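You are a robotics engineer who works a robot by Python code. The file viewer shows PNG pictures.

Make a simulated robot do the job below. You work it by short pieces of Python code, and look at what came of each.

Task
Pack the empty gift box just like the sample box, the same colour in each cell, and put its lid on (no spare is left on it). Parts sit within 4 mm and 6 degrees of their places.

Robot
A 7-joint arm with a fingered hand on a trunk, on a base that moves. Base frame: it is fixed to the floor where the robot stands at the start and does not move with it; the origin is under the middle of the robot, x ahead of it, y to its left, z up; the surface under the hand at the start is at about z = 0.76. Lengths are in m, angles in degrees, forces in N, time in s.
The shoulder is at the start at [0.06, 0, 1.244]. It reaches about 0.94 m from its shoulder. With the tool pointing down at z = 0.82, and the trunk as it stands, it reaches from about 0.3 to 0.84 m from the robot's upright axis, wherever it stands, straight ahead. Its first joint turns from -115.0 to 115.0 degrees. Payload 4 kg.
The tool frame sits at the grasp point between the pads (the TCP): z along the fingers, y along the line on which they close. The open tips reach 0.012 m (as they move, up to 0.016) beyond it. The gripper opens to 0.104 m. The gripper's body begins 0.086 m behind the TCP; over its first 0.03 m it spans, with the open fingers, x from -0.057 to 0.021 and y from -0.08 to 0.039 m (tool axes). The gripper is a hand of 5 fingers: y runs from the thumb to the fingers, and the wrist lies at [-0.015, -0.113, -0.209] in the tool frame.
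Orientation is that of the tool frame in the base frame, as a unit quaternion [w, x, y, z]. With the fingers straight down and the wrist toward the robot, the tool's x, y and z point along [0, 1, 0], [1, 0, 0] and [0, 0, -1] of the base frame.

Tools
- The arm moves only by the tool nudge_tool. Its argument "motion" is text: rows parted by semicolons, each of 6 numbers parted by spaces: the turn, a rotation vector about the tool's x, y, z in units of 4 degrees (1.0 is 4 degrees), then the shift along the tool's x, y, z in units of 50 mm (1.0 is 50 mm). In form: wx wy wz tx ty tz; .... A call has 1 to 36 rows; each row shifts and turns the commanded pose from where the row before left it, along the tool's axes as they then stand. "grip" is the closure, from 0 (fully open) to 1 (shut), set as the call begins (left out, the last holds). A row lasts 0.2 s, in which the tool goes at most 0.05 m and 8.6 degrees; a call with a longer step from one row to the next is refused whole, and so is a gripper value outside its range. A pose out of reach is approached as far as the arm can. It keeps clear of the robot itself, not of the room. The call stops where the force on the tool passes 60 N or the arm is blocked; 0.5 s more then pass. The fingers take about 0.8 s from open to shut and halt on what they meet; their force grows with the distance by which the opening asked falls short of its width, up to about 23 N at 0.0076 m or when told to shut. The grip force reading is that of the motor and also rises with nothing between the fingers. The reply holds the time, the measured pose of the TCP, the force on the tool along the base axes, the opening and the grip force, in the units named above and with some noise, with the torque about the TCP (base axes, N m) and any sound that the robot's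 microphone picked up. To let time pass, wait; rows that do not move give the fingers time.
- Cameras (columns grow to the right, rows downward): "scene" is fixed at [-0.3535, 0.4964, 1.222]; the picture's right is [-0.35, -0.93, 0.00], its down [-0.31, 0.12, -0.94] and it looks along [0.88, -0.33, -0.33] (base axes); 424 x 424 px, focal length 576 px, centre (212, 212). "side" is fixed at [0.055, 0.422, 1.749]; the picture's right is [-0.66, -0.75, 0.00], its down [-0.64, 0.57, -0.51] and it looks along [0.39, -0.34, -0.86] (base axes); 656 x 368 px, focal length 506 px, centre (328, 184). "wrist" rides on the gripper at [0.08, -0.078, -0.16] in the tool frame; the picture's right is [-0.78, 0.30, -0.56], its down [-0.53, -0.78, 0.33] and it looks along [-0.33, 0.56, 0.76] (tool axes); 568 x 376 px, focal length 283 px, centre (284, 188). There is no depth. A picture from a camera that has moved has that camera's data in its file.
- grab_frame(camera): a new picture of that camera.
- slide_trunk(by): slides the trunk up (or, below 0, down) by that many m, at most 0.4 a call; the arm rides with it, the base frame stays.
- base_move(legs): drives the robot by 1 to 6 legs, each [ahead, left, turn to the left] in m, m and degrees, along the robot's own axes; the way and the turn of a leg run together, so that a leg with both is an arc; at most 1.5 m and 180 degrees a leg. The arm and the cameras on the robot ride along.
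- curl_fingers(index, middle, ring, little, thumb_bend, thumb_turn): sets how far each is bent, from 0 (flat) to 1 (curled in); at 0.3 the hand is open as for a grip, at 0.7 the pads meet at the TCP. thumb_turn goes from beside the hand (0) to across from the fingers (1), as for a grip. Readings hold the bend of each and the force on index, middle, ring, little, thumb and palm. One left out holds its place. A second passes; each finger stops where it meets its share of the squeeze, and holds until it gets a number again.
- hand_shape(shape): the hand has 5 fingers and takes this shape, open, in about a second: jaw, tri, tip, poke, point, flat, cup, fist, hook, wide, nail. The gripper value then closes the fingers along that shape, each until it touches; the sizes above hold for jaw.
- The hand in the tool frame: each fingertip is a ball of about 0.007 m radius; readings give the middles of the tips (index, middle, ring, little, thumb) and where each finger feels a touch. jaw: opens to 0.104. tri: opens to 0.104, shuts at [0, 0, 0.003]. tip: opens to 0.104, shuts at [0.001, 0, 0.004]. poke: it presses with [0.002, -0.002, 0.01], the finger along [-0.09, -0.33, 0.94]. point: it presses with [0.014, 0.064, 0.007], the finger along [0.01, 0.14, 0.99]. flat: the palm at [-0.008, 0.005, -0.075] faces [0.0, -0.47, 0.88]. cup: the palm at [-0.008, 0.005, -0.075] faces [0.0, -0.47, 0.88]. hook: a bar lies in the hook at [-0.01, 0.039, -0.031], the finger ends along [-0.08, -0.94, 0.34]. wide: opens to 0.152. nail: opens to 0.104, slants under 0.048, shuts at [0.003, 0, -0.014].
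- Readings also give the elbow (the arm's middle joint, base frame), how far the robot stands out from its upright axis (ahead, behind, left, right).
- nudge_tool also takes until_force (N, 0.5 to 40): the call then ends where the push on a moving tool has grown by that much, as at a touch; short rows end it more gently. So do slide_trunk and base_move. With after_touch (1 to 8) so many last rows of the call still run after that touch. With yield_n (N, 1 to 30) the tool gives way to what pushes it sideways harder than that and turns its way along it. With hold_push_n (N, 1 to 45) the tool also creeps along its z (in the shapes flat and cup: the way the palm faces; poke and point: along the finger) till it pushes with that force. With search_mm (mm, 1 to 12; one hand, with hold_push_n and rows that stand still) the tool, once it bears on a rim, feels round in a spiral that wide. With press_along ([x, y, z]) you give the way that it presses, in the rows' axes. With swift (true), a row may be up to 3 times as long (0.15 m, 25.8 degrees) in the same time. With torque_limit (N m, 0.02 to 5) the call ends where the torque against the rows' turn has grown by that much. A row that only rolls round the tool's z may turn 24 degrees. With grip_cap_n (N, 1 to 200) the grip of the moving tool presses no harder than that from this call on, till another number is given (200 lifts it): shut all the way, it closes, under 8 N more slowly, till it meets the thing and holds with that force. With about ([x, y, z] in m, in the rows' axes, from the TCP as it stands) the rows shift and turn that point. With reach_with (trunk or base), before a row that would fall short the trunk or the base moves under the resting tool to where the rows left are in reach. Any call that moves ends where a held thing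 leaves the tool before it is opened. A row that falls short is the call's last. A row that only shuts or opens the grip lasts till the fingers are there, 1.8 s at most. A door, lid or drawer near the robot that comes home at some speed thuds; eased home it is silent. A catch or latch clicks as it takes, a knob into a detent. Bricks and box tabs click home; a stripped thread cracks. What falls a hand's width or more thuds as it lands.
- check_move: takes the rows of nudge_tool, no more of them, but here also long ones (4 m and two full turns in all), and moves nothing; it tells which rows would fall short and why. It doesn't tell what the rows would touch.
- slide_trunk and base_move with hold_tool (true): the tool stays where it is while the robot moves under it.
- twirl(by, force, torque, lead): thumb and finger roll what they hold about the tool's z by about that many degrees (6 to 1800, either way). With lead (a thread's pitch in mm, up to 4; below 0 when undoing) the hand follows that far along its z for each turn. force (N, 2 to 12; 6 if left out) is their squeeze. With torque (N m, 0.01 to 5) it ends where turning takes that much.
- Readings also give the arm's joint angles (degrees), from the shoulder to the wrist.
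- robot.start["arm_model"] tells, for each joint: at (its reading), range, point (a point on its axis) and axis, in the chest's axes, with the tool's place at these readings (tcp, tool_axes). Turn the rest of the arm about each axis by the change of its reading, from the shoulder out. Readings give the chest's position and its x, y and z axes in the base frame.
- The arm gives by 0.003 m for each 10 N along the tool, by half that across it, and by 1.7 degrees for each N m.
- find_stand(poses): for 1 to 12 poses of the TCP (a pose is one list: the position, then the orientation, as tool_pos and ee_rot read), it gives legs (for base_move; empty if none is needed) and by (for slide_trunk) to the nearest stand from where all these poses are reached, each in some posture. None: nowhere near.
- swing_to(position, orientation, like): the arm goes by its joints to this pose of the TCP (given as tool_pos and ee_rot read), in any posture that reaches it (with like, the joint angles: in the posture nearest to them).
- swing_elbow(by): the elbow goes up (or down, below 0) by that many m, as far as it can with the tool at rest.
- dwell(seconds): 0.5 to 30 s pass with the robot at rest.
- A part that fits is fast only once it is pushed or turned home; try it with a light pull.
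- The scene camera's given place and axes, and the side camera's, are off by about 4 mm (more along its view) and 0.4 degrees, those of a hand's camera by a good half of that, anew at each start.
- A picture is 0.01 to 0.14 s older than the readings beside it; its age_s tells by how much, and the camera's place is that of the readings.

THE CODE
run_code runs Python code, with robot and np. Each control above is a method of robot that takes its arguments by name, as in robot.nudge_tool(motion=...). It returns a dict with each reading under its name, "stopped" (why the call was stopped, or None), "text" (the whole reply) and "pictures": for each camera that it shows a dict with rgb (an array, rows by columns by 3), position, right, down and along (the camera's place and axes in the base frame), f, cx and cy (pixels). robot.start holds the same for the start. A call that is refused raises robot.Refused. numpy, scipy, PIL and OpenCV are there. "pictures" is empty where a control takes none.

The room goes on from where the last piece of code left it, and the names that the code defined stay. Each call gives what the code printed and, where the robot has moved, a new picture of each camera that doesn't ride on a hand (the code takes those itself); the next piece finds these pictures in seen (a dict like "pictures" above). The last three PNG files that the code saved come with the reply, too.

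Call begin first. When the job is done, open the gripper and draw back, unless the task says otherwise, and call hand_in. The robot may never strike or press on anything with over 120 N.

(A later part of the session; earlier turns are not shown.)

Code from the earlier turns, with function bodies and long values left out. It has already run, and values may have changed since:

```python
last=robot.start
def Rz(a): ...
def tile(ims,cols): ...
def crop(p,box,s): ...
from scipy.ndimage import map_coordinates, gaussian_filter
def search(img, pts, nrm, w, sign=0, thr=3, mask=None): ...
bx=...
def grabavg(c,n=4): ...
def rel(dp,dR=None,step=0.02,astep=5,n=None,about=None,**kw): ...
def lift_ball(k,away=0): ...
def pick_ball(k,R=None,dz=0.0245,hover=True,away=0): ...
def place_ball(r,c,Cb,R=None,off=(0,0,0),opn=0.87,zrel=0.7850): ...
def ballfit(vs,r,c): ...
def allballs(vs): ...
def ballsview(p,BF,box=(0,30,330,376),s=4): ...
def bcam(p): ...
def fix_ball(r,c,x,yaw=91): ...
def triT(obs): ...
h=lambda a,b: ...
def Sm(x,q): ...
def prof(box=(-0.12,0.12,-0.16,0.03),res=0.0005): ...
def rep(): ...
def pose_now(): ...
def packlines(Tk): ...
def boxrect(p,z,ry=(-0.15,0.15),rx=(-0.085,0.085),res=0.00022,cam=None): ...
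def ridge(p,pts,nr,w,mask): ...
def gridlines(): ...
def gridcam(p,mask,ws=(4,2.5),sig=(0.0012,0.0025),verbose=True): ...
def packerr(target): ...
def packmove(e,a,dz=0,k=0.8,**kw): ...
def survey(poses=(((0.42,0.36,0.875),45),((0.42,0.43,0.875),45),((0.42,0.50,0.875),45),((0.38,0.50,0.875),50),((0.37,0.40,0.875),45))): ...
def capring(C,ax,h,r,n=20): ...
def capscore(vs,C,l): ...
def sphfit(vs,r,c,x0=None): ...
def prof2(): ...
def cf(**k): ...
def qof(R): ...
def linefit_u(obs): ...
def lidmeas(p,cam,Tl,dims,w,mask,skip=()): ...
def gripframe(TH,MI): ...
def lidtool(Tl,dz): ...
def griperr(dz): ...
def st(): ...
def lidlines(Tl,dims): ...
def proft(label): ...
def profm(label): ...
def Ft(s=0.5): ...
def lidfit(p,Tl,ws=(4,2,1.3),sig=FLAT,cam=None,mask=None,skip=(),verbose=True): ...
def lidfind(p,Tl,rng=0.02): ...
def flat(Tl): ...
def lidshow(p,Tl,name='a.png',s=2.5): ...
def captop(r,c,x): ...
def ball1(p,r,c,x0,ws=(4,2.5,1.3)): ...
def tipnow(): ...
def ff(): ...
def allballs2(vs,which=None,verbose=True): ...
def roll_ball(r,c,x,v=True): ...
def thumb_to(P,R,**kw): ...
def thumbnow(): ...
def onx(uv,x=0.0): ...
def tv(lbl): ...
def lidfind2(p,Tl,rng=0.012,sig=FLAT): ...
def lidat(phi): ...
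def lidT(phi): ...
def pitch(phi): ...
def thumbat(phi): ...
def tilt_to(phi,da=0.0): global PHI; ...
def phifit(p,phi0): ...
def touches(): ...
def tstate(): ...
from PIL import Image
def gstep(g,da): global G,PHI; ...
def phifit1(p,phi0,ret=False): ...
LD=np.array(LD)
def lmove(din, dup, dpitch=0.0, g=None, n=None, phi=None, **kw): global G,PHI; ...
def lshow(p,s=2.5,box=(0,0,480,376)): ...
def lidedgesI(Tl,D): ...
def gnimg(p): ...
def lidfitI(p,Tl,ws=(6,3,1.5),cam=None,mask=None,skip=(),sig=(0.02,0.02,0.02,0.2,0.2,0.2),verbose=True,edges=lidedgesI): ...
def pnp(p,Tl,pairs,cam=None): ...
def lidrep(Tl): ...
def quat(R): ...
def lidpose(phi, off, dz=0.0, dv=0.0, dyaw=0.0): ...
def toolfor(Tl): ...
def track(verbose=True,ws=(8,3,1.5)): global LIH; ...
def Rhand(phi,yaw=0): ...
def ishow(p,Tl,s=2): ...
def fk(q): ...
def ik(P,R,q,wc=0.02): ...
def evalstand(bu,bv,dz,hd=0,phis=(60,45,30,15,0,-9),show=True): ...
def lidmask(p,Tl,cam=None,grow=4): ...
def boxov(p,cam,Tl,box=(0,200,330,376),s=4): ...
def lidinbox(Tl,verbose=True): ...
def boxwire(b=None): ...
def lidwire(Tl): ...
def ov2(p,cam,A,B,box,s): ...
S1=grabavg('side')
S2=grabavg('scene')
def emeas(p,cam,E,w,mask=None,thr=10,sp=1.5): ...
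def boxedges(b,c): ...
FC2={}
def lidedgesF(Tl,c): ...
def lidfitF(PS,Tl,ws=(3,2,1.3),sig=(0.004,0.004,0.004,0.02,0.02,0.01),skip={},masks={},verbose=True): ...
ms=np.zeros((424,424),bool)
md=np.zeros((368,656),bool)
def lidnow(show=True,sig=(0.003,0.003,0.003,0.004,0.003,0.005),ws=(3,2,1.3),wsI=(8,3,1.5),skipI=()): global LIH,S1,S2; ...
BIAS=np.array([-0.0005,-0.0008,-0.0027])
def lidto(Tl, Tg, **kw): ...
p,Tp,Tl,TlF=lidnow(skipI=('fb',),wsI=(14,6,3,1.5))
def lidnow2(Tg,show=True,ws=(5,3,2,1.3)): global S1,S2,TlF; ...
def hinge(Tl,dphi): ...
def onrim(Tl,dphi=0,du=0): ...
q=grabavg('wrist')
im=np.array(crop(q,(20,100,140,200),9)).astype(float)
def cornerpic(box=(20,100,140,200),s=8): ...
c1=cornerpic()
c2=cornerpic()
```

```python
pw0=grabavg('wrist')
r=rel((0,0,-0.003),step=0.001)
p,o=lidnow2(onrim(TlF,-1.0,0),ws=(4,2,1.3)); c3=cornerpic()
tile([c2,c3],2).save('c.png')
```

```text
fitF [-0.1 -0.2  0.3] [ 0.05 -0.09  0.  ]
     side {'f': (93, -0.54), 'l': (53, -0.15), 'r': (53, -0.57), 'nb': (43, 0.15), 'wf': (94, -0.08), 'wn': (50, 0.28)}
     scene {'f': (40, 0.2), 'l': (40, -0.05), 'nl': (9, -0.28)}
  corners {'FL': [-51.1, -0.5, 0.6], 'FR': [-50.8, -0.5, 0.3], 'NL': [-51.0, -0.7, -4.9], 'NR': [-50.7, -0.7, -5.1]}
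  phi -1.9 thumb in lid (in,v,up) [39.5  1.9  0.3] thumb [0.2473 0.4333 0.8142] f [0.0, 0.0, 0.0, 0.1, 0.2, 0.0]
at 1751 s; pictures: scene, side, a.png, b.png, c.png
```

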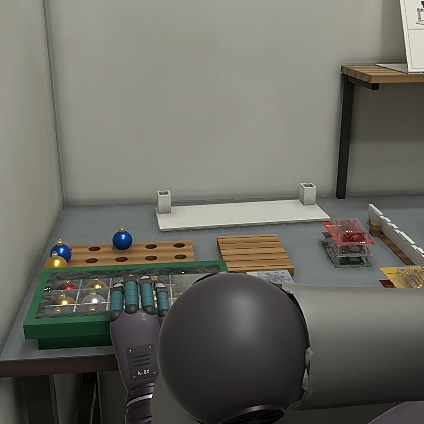

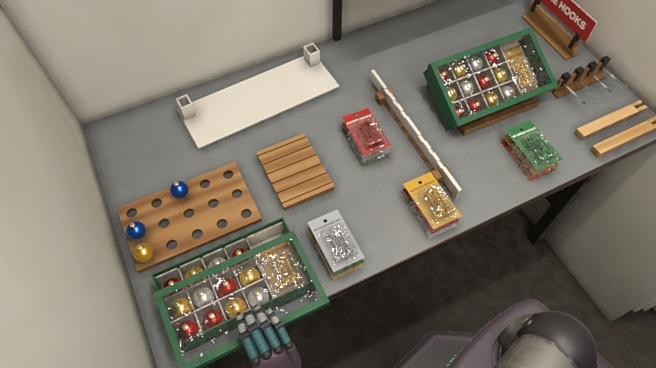

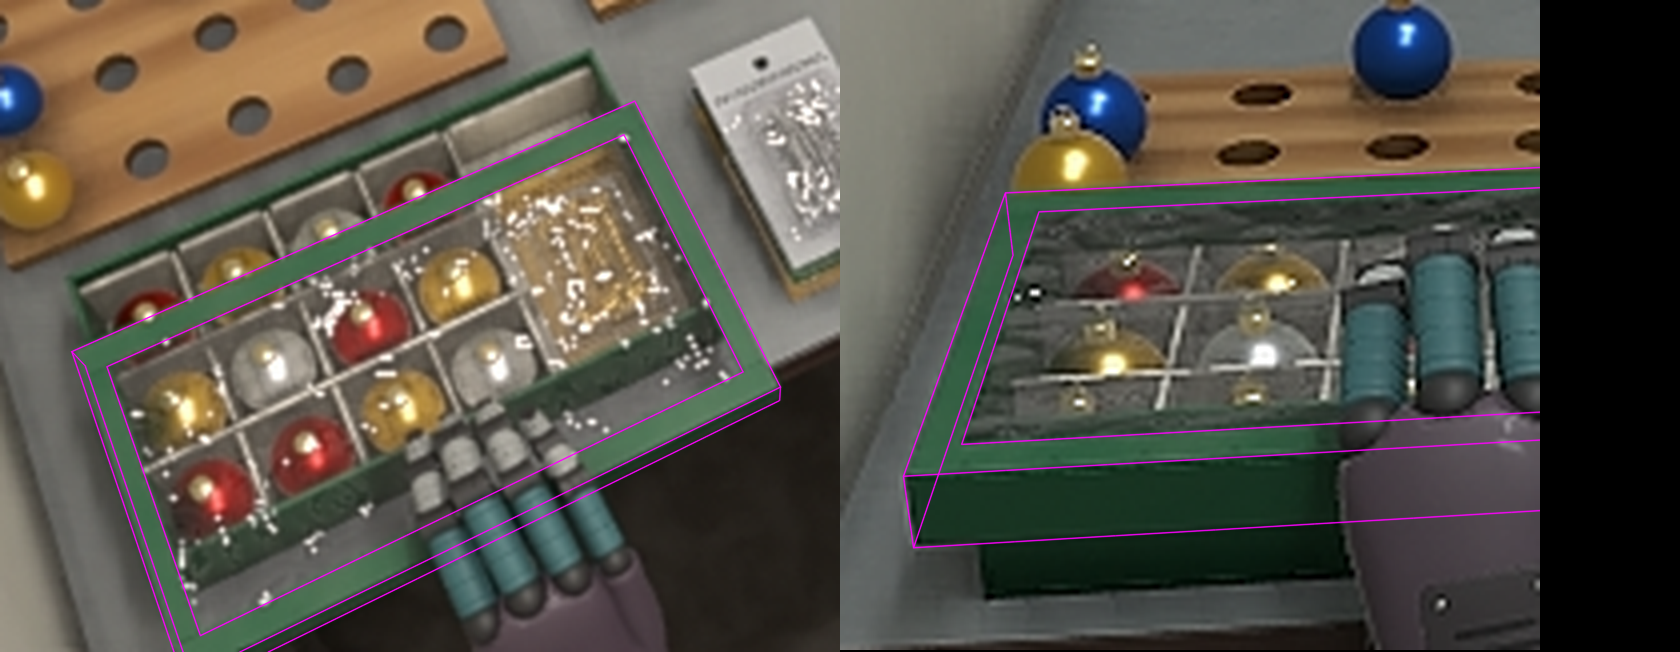

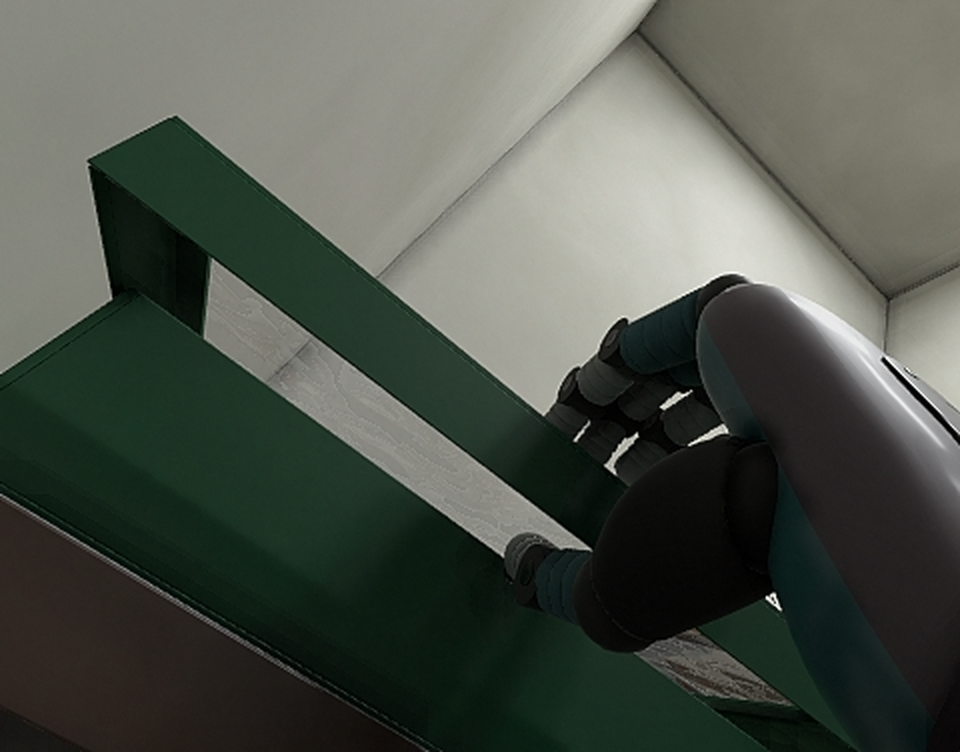

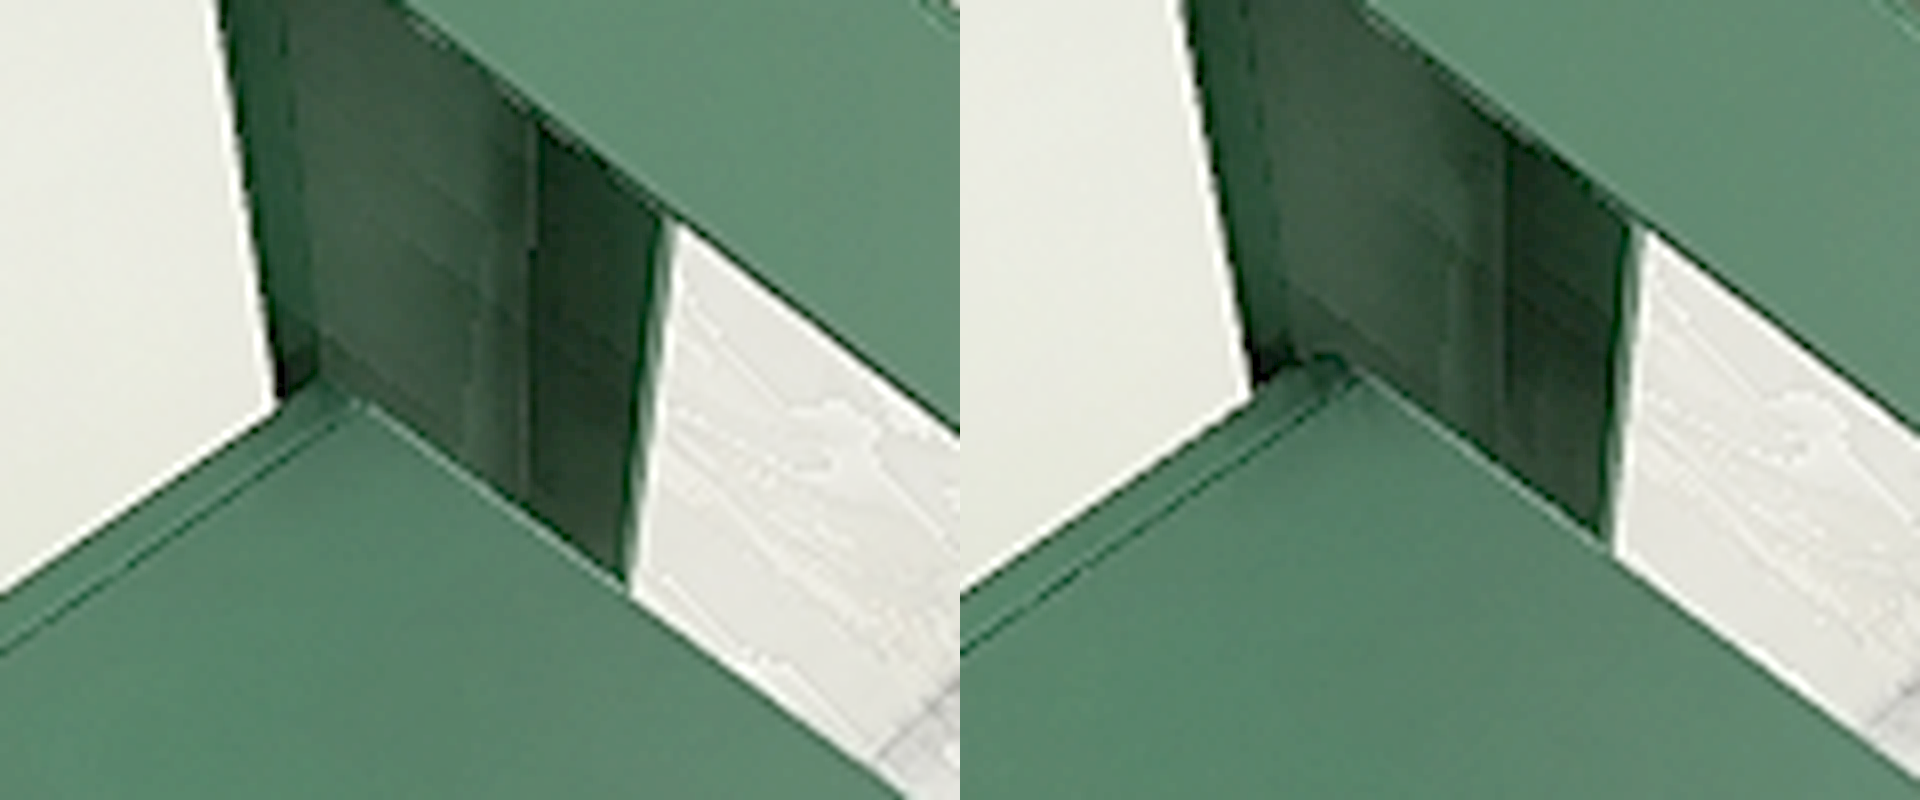

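```python
r=rel((0.0004,0,-0.008),step=0.0012)
p,o=lidnow2(onrim(TlF,-2.8,0),ws=(4,2,1.3),show=False)
def edgefit(q,a,b,w=4,sign=0,lum=True):
    im=gaussian_filter(q['rgb'].astype(float).mean(2),0.5); a=np.array(a,float); b=np.array(b,float); n=int(np.linalg.norm(b-a)); pts=a+(b-a)*np.linspace(0,1,n)[:,None]
    t=(b-a)/np.linalg.norm(b-a); nr=np.tile([-t[1],t[0]],(n,1)); o,ok=search(im,pts,nr,w,sign,5); o=o[ok]
    c=o.mean(0); d=np.linalg.svd(o-c)[2][0]; return c,d,len(o)
def raydir(cam,uv): d=cam[1]@np.array([(uv[0]-cam[3])/cam[2],(uv[1]-cam[4])/cam[2],1]); return d/np.linalg.norm(d)
def gapv(verbose=True):
    # where the lid's left lower outer edge crosses the box's near-left upright edge, and the v of each
    p,Tp=pose_now(); q=grabavg('wrist'); cam=p['cam']; return q,cam
W=[]
for dv in (0,0.002,-0.004,0.002):
    if dv: rel((0,dv,0),step=0.0006)
    q,cam=gapv(); W.append((q,cam)); print(dv,last['finger forces'])
tile([Image.fromarray(np.clip(255*(np.array(crop(q,(20,60,110,190),5)).astype(float)/160)**0.6,0,255).astype(np.uint8)) for q,c in W],4).save('c.png')
```

```text
fitF [ 0.1  0.  -0.1] [ 0.05 -0.65  0.01]
     side {'f': (96, -0.61), 'l': (53, -0.17), 'r': (53, -0.28), 'nb': (41, -0.04), 'wf': (94, 0.0), 'wn': (45, 0.57)}
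     scene {'f': (40, 0.3), 'l': (43, -0.02), 'nl': (9, -0.41), 'nb': (15, 0.38)}
  corners {'FL': [-50.8, -0.4, 1.0], 'FR': [-50.5, -0.4, 0.7], 'NL': [-50.1, -0.6, -14.2], 'NR': [-49.7, -0.6, -14.4]}
  phi -5.4 thumb in lid (in,v,up) [39.3  1.9 -0.6] thumb [0.248  0.4333 0.8064] f [0.1, 0.0, 0.1, 0.0, 0.0, 0.0]
0 [0.0, 0.0, 0.0, 0.1, 0.2, 0.1]
0.002 [0.0, 0.0, 0.1, 0.0, 0.2, 0.1]
-0.004 [0.0, 0.1, 0.1, 0.0, 0.1, 0.1]
0.002 [0.0, 0.1, 0.0, 0.0, 0.1, 0.1]
at 1759 s; pictures: scene, side, c.png
```

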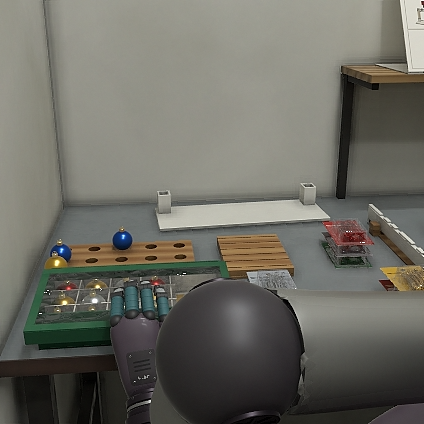

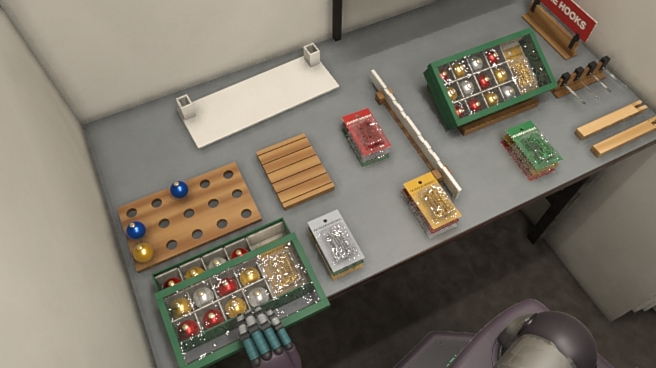

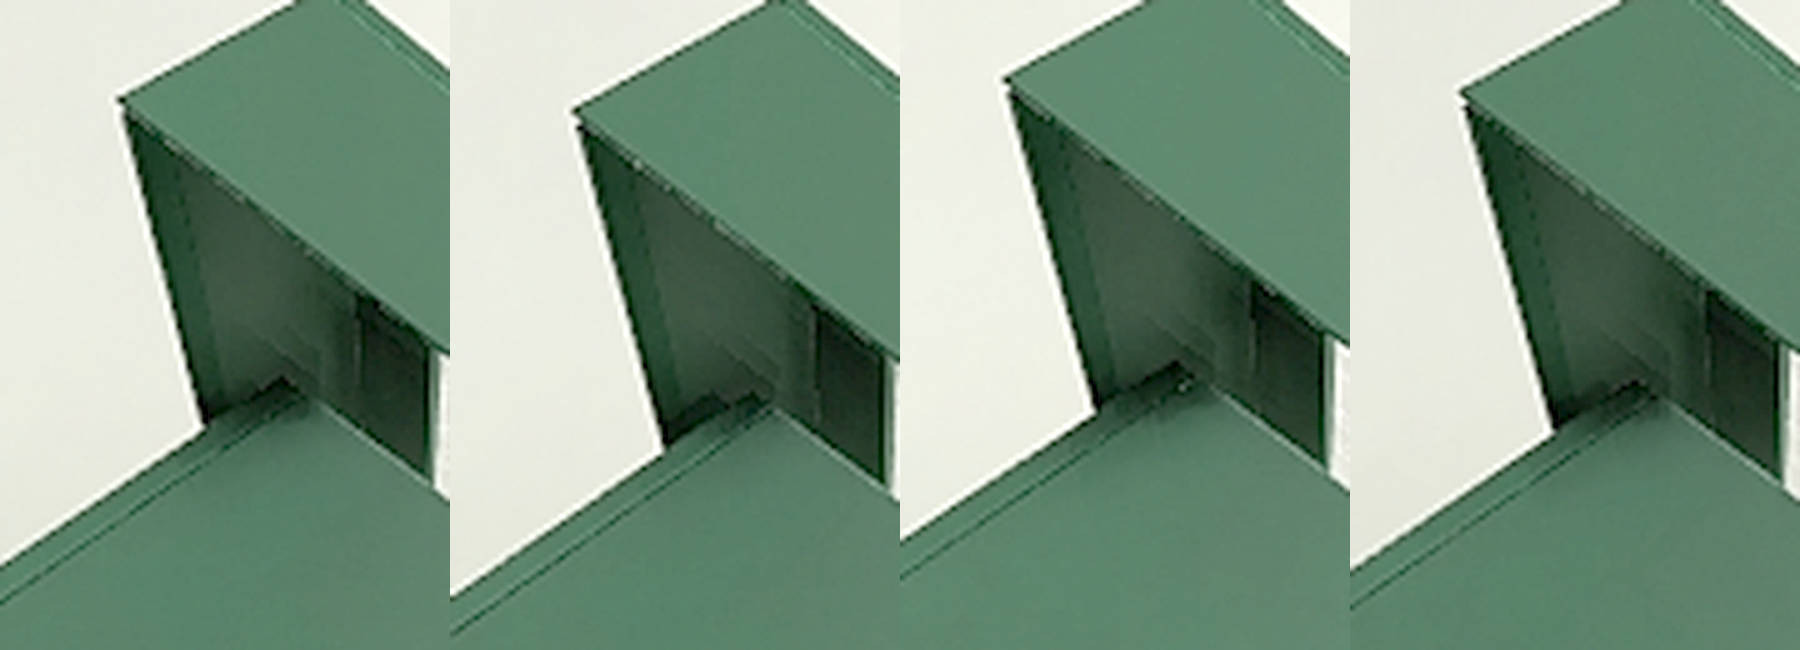

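```python
def hitplane(cam,uv,P,n): d=raydir(cam,uv); return cam[0]+d*((P-cam[0])@n)/(d@n)
Rb=Rz(bx[2]); cb=np.array([bx[0],bx[1],0])
for (q,cam),(ox,oy) in zip(W,((0,0),(1.5,2.5),(-2.5,-4),(-2,-1))):
    c1,d1,n1=edgefit(q,(50+ox,77+oy),(74+ox,64+oy),w=4); c2,d2,n2=edgefit(q,(25,170),(55,150),w=7); c3,d3,n3=edgefit(q,(48+ox,90+oy),(59+ox,135+oy),w=4)
    a=Rb.T@(hitplane(cam,c1,TlF[0]-TlF[1][:,0]*LD[0],TlF[1][:,0])-cb); b=Rb.T@(hitplane(cam,c2,cb-Rb[:,0]*bx[3],Rb[:,0])-cb)
    print(n1,n2,n3,'lid v %.2f box v %.2f diff %.2f'%(a[1]*1000,b[1]*1000,(a[1]-b[1])*1000),cam[0].round(4))
```

```text
27 36 46 lid v 142.83 box v 139.84 diff 3.00 [0.0865 0.5009 0.7419]
27 36 46 lid v 143.47 box v 138.89 diff 4.58 [0.0863 0.5023 0.7421]
27 36 46 lid v 142.70 box v 139.81 diff 2.89 [0.087  0.4989 0.7407]
27 36 46 lid v 143.90 box v 139.79 diff 4.11 [0.0866 0.5012 0.742 ]
at 1759 s; pictures: none, as the robot has not moved
```

```python
r=rel((0.0012,-0.0003,-0.012),step=0.0012)
p,o=lidnow2(onrim(TlF,-4.2,0),ws=(4,2,1.3),show=False); pa=p
r=rel((0,0,-0.006),step=0.0008)
p,o=lidnow2(onrim(TlF,-1.2,0),ws=(4,2,1.3))
tile([crop(q,(0,0,480,376),2) for q in (pa,p)],2).save('b.png')
```

```text
fitF [-2.5 -0.4  2.4] [ 0.07 -0.47 -0.4 ]
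     side {'f': (88, -0.48), 'l': (52, 0.0), 'r': (53, -0.63), 'nb': (39, 0.04), 'wf': (93, -0.04), 'wn': (15, 0.25)}
     scene {'f': (40, 0.23), 'l': (49, -0.2), 'nl': (8, -0.25), 'nb': (51, -0.03)}
  corners {'FL': [-52.6, -1.3, 3.0], 'FR': [-54.2, -1.3, 2.3], 'NL': [-50.2, -0.3, -25.1], 'NR': [-51.7, -0.3, -25.8]}
  phi -10.1 thumb in lid (in,v,up) [42.   1.8 -5.8] thumb [0.2501 0.4332 0.7937] f [0.0, 0.0, 0.0, 0.2, 0.2, 0.0]
  fitF [-0.9 -0.1  2.5] [ 0.04 -0.79  0.01]
     side {'f': (87, -0.29), 'l': (52, 0.04), 'r': (51, -0.76), 'nb': (38, 0.01), 'wf': (94, 0.06), 'wn': (15, 0.13)}
     scene {'f': (40, 0.31), 'l': (51, -0.22), 'nl': (8, -0.26), 'nb': (50, -0.01)}
  corners {'FL': [-53.9, -1.5, 3.5], 'FR': [-55.4, -1.5, 3.3], 'NL': [-50.4, -0.7, -30.1], 'NR': [-51.9, -0.7, -30.3]}
  phi -12.1 thumb in lid (in,v,up) [41.2  1.4 -8. ] thumb [0.2495 0.4325 0.788 ] f [0.1, 0.0, 0.0, 0.0, 0.0, 0.1]
at 1765 s; pictures: scene, side, a.png, b.png
```

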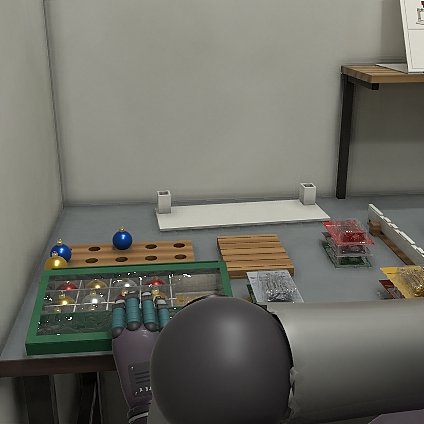

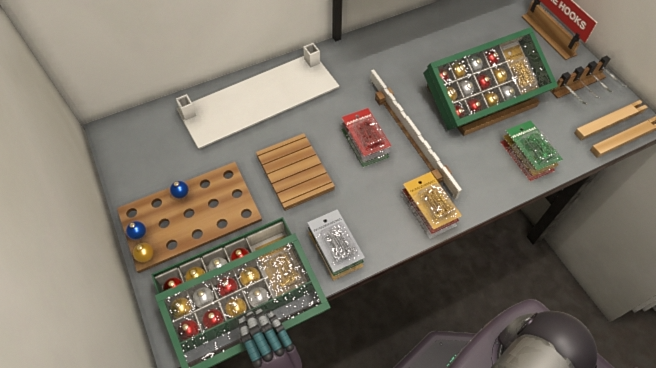

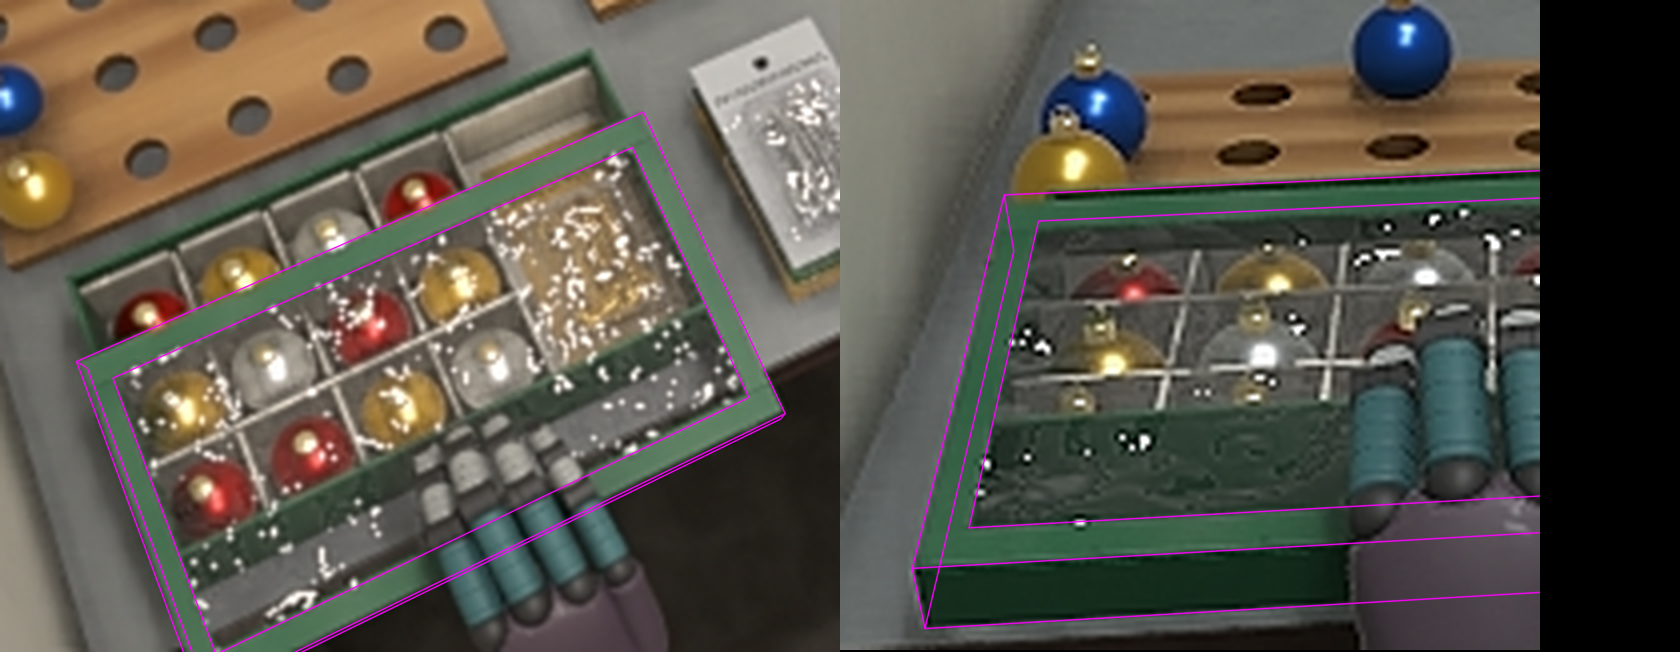

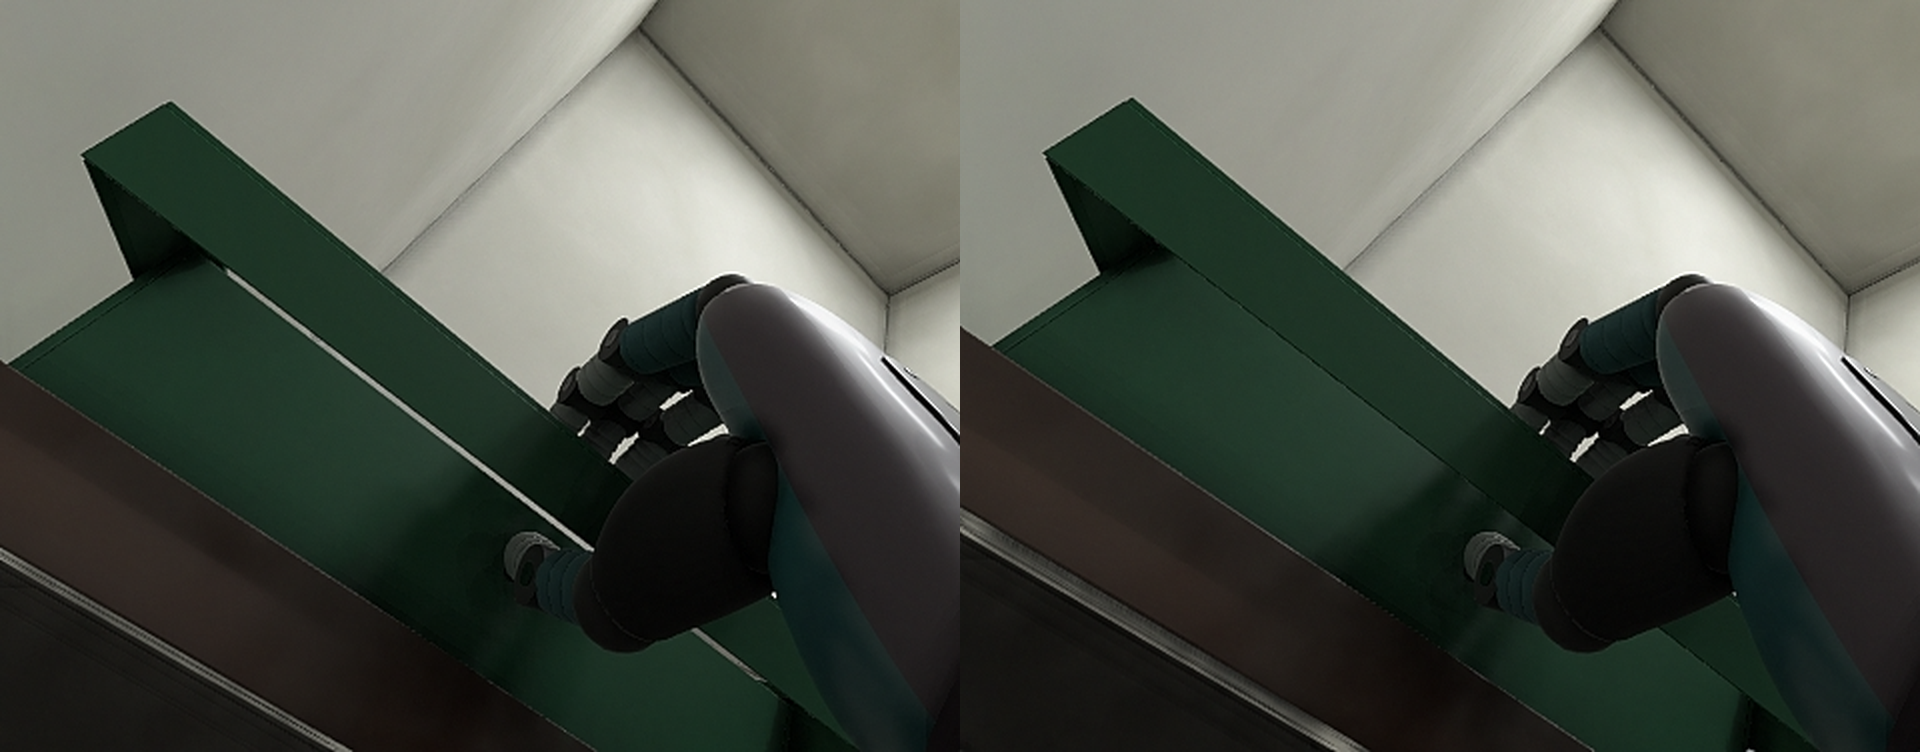

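```python
def dif(a,b,box,s=4):
    d=np.abs(a['rgb'].astype(float)-b['rgb'].astype(float)).mean(2); x0,y0,x1,y1=box
    return Image.fromarray(np.clip(d[y0:y1,x0:x1]*5,0,255).astype(np.uint8)).resize(((x1-x0)*s,(y1-y0)*s),Image.NEAREST).convert('RGB')
A0=S2; ims=[]
for k in range(2):
    r=rel((0,0,-0.0025),step=0.0008)
    A1=grabavg('scene'); ims.append(dif(A0,A1,(10,250,160,370))); A0=A1
p,o=lidnow2(TlF,ws=(3,2,1.3))
tile(ims,2).save('c.png')
```

```text
fitF [-0.1 -0.   0.1] [ 0.03 -0.18  0.01]
     side {'f': (88, -0.29), 'l': (52, 0.06), 'r': (52, -0.74), 'nb': (37, -0.03), 'wf': (94, 0.07), 'wn': (15, 0.38)}
     scene {'f': (40, 0.17), 'l': (51, -0.25), 'nl': (8, -0.32), 'nb': (50, -0.06)}
  corners {'FL': [-54.1, -1.6, 3.9], 'FR': [-55.5, -1.5, 3.6], 'NL': [-50.4, -0.7, -30.2], 'NR': [-51.8, -0.7, -30.5]}
  phi -12.2 thumb in lid (in,v,up) [ 40.1   2.6 -12.6] thumb [0.2494 0.4336 0.7834] f [0.0, 0.0, 0.0, 0.1, 0.0, 0.0]
at 1767 s; pictures: scene, side, a.png, b.png, c.png
```

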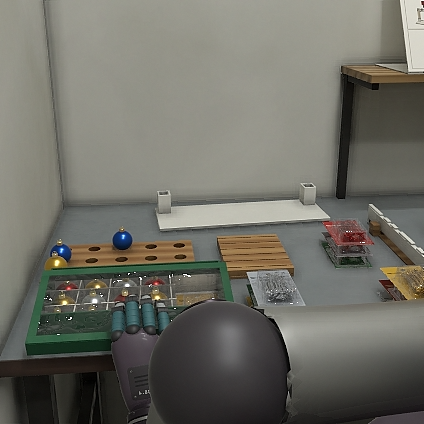

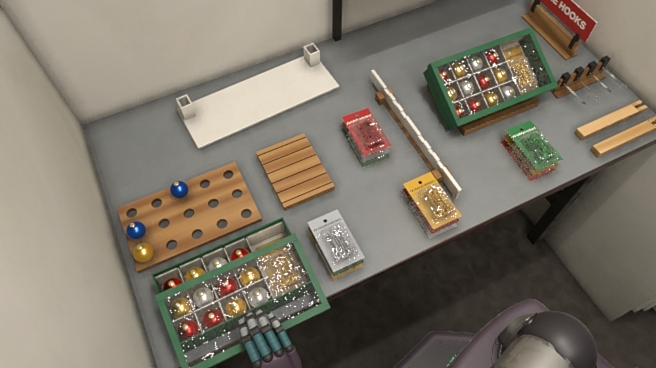

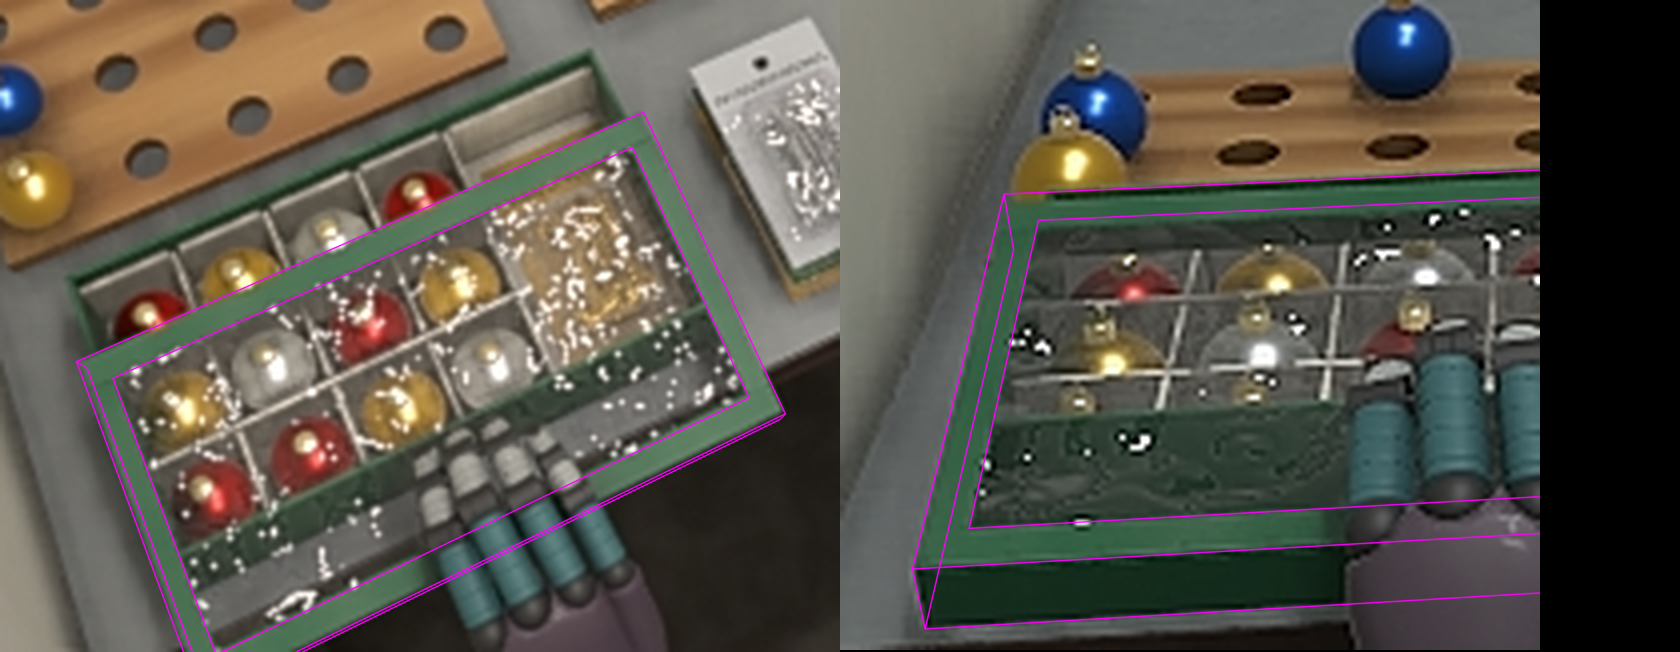

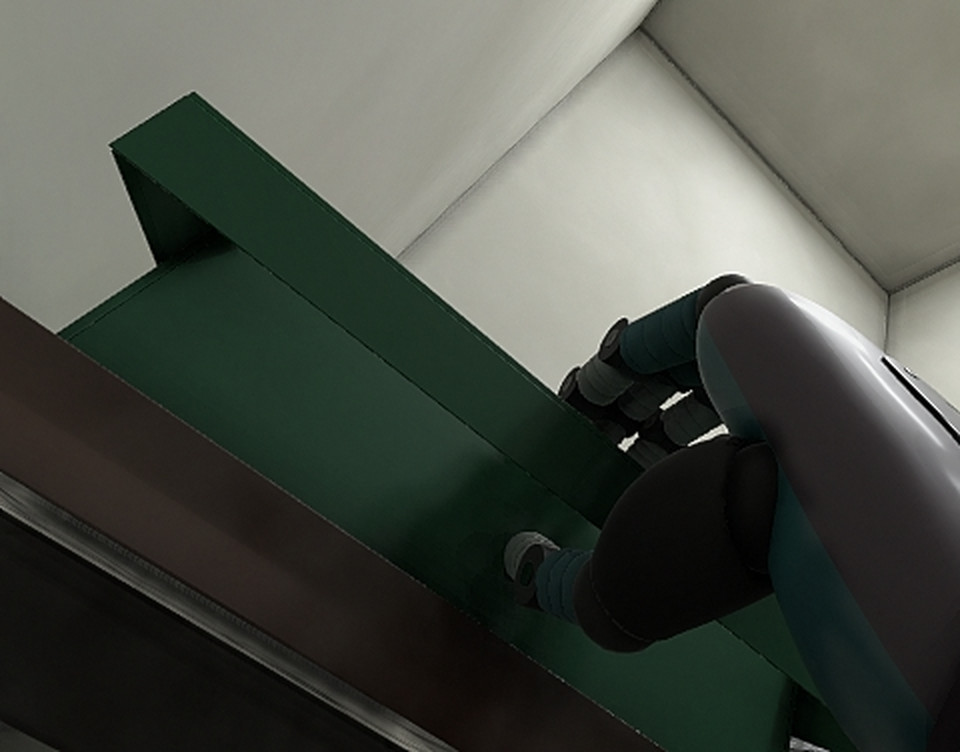

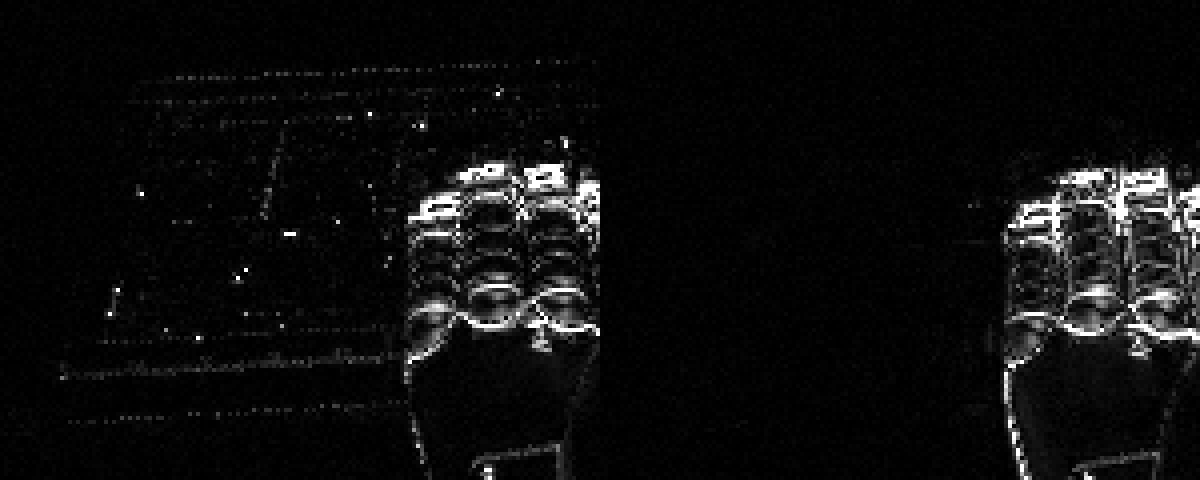

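```python
A0=grabavg('side')
r=rel((-0.004,0,0),step=0.002,n=2,grip=0.57)
p,Tp,t=thumbnow(); print((t+BIAS).round(4),[(Tp[0]+BIAS+Tp[1]@np.array(f)).round(4) for f in last['fingertips'][:4]],last['finger forces'])
r=rel((-0.02,0,0),step=0.003,until_force=2.5); print(last['finger forces'])
r=rel((-0.045,0,-0.001),step=0.004,until_force=2.5); print(last['finger forces'],last['joint angles'])
p,o=lidnow2(TlF,ws=(3,2,1.3))
dif(A0,S1,(135,205,345,368)).save('c.png')
```

```text
[0.2446 0.4319 0.7771] [array([0.2436, 0.4459, 0.8345]), array([0.2448, 0.4287, 0.837 ]), array([0.2412, 0.4131, 0.8404]), array([0.2285, 0.3973, 0.8443])] [0.0, 0.1, 0.1, 0.0, 0.1, 0.0]
[0.1, 0.0, 0.1, 0.1, 0.1, 0.1]
[0.1, 0.1, 0.0, 0.1, 0.2, 0.0] [-97.6, 79.7, -28.2, 99.2, 96.9, -101.1, -17.0]
  fitF [-3.   1.3  2.2] [ 0.02 -0.11 -0.03]
     side {'f': (16, -0.39), 'l': (43, -0.22), 'r': (42, -0.06)}
     scene {'f': (41, 0.04), 'l': (45, 0.07)}
  corners {'FL': [-57.4, -0.2, 5.6], 'FR': [-58.9, -0.2, 5.1], 'NL': [-53.7, 0.7, -28.8], 'NR': [-55.2, 0.7, -29.3]}
  phi -12.3 thumb in lid (in,v,up) [-27.3   0.5  -6.7] thumb [0.179  0.4323 0.7761] f [0.1, 0.0, 0.0, 0.0, 0.2, 0.1]
at 1773 s; pictures: scene, side, a.png, b.png, c.png
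```

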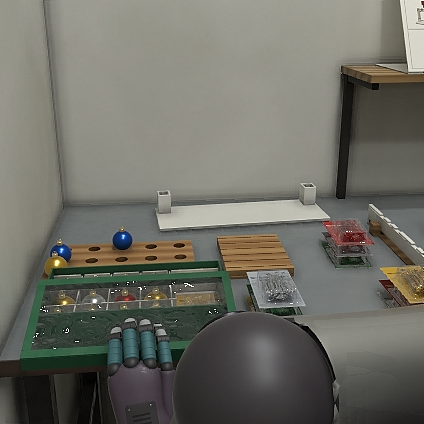

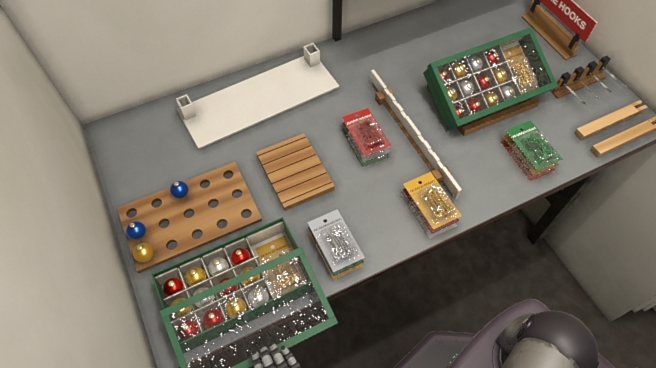

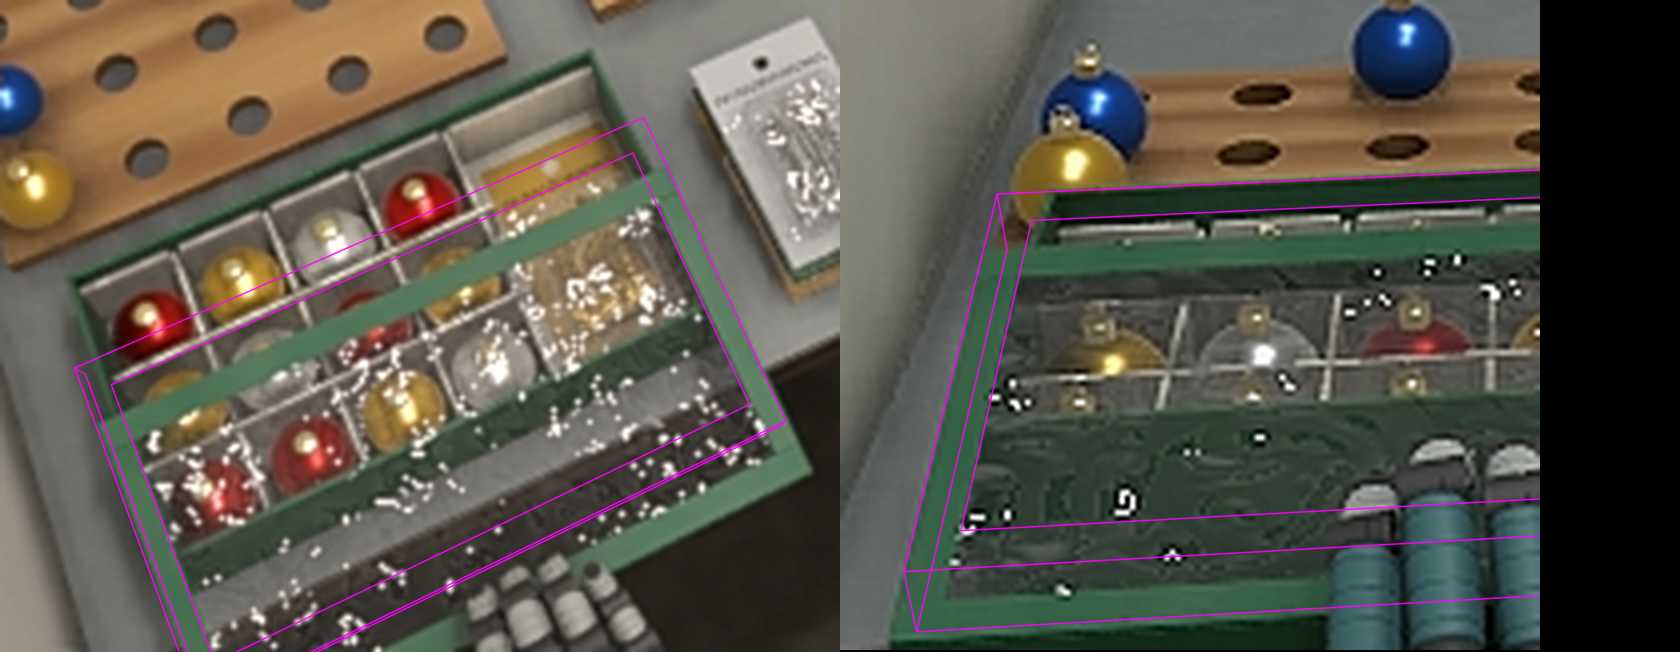

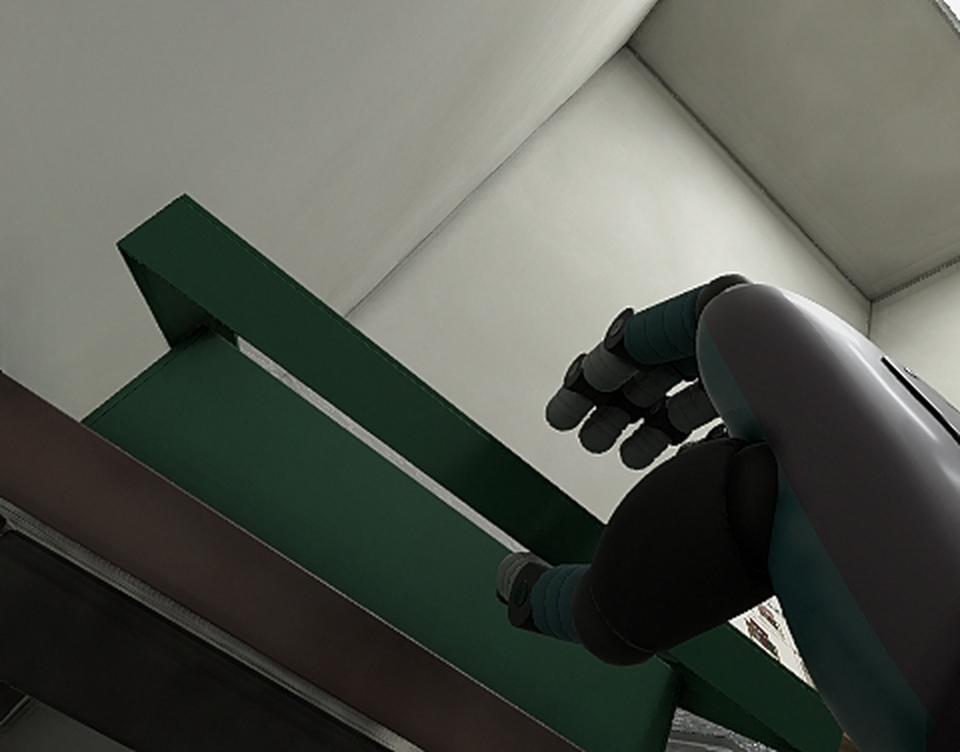

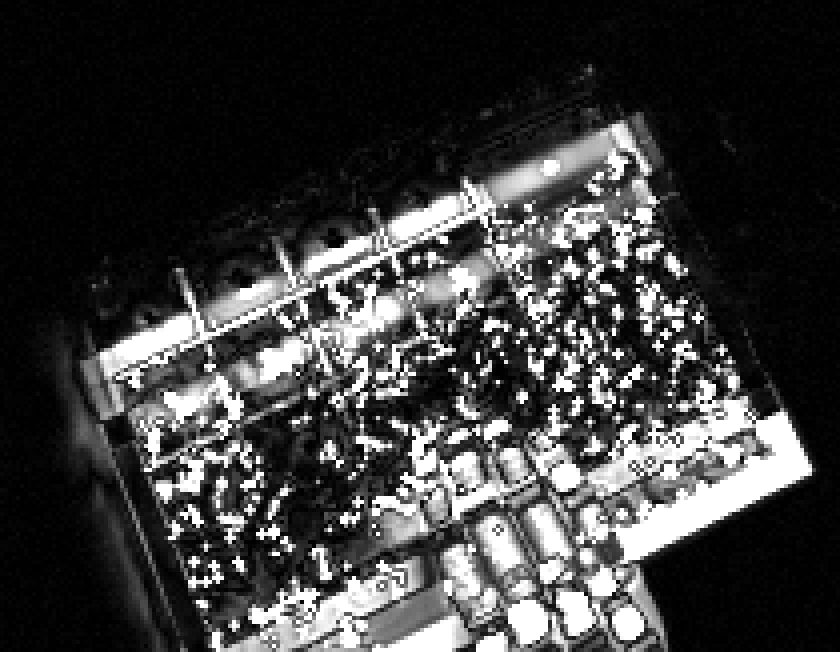

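```python
hx,hy,H,fw,fv=LD
p,Tp,t=thumbnow()
best=None
for off in (0.083,0.087,0.091,0.095):
    Tg=lidpose(-12.5,off); Tf=lidfitF({'side':S1,'scene':S2},Tg,ws=(4,3,2,1.3),sig=(0.004,0.002,0.0007,0.003,0.012,0.006),masks={'scene':ms,'side':md},skip={'scene':('f',)},verbose=False)
    n=sum(len(m[1]) for m in S1['M'])+sum(len(m[1]) for m in S2['M']); print(off,n); lidinbox(Tf)
    if best is None or n>best[0]: best=(n,Tf)
TlF=best[1]; tl=TlF[1].T@(t+BIAS-TlF[0])+[LD[0],0,LD[2]]; print('thumb in lid',tl.round(4),'phi',np.degrees(np.arctan2(-TlF[1][2,0],TlF[1][2,2])))
tile([ov2(S1,FC2['side'],lidwire(TlF),[],(135,205,345,368),4),ov2(S2,FC2['scene'],lidwire(TlF),[],(10,245,150,375),5)],2).save('a.png')
ov2(p,p['cam'],lidwire((TlF[0]-BIAS,TlF[1])),[(a-BIAS,b-BIAS) for a,b in boxwire()],(0,60,480,376),2.5).save('b.png')
```

```text
0.083 435
  corners {'FL': [-84.4, -0.1, -1.2], 'FR': [-85.5, -0.1, -1.7], 'NL': [-81.3, 0.6, -32.6], 'NR': [-82.4, 0.6, -33.2]}
0.087 431
  corners {'FL': [-84.8, -0.2, -0.4], 'FR': [-85.8, -0.2, -0.8], 'NL': [-81.5, 0.4, -32.4], 'NR': [-82.6, 0.4, -32.9]}
0.091 431
  corners {'FL': [-85.1, -0.3, 0.4], 'FR': [-86.2, -0.3, 0.1], 'NL': [-81.8, 0.3, -32.2], 'NR': [-82.8, 0.3, -32.5]}
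0.095 430
  corners {'FL': [-85.5, -0.4, 1.2], 'FR': [-86.4, -0.4, 1.0], 'NL': [-82.1, 0.1, -32.0], 'NR': [-83.0, 0.1, -32.2]}
thumb in lid [ 0.0006  0.0007 -0.0089] phi -11.251526682682242
at 1774 s; pictures: scene, side, a.png, b.png
```

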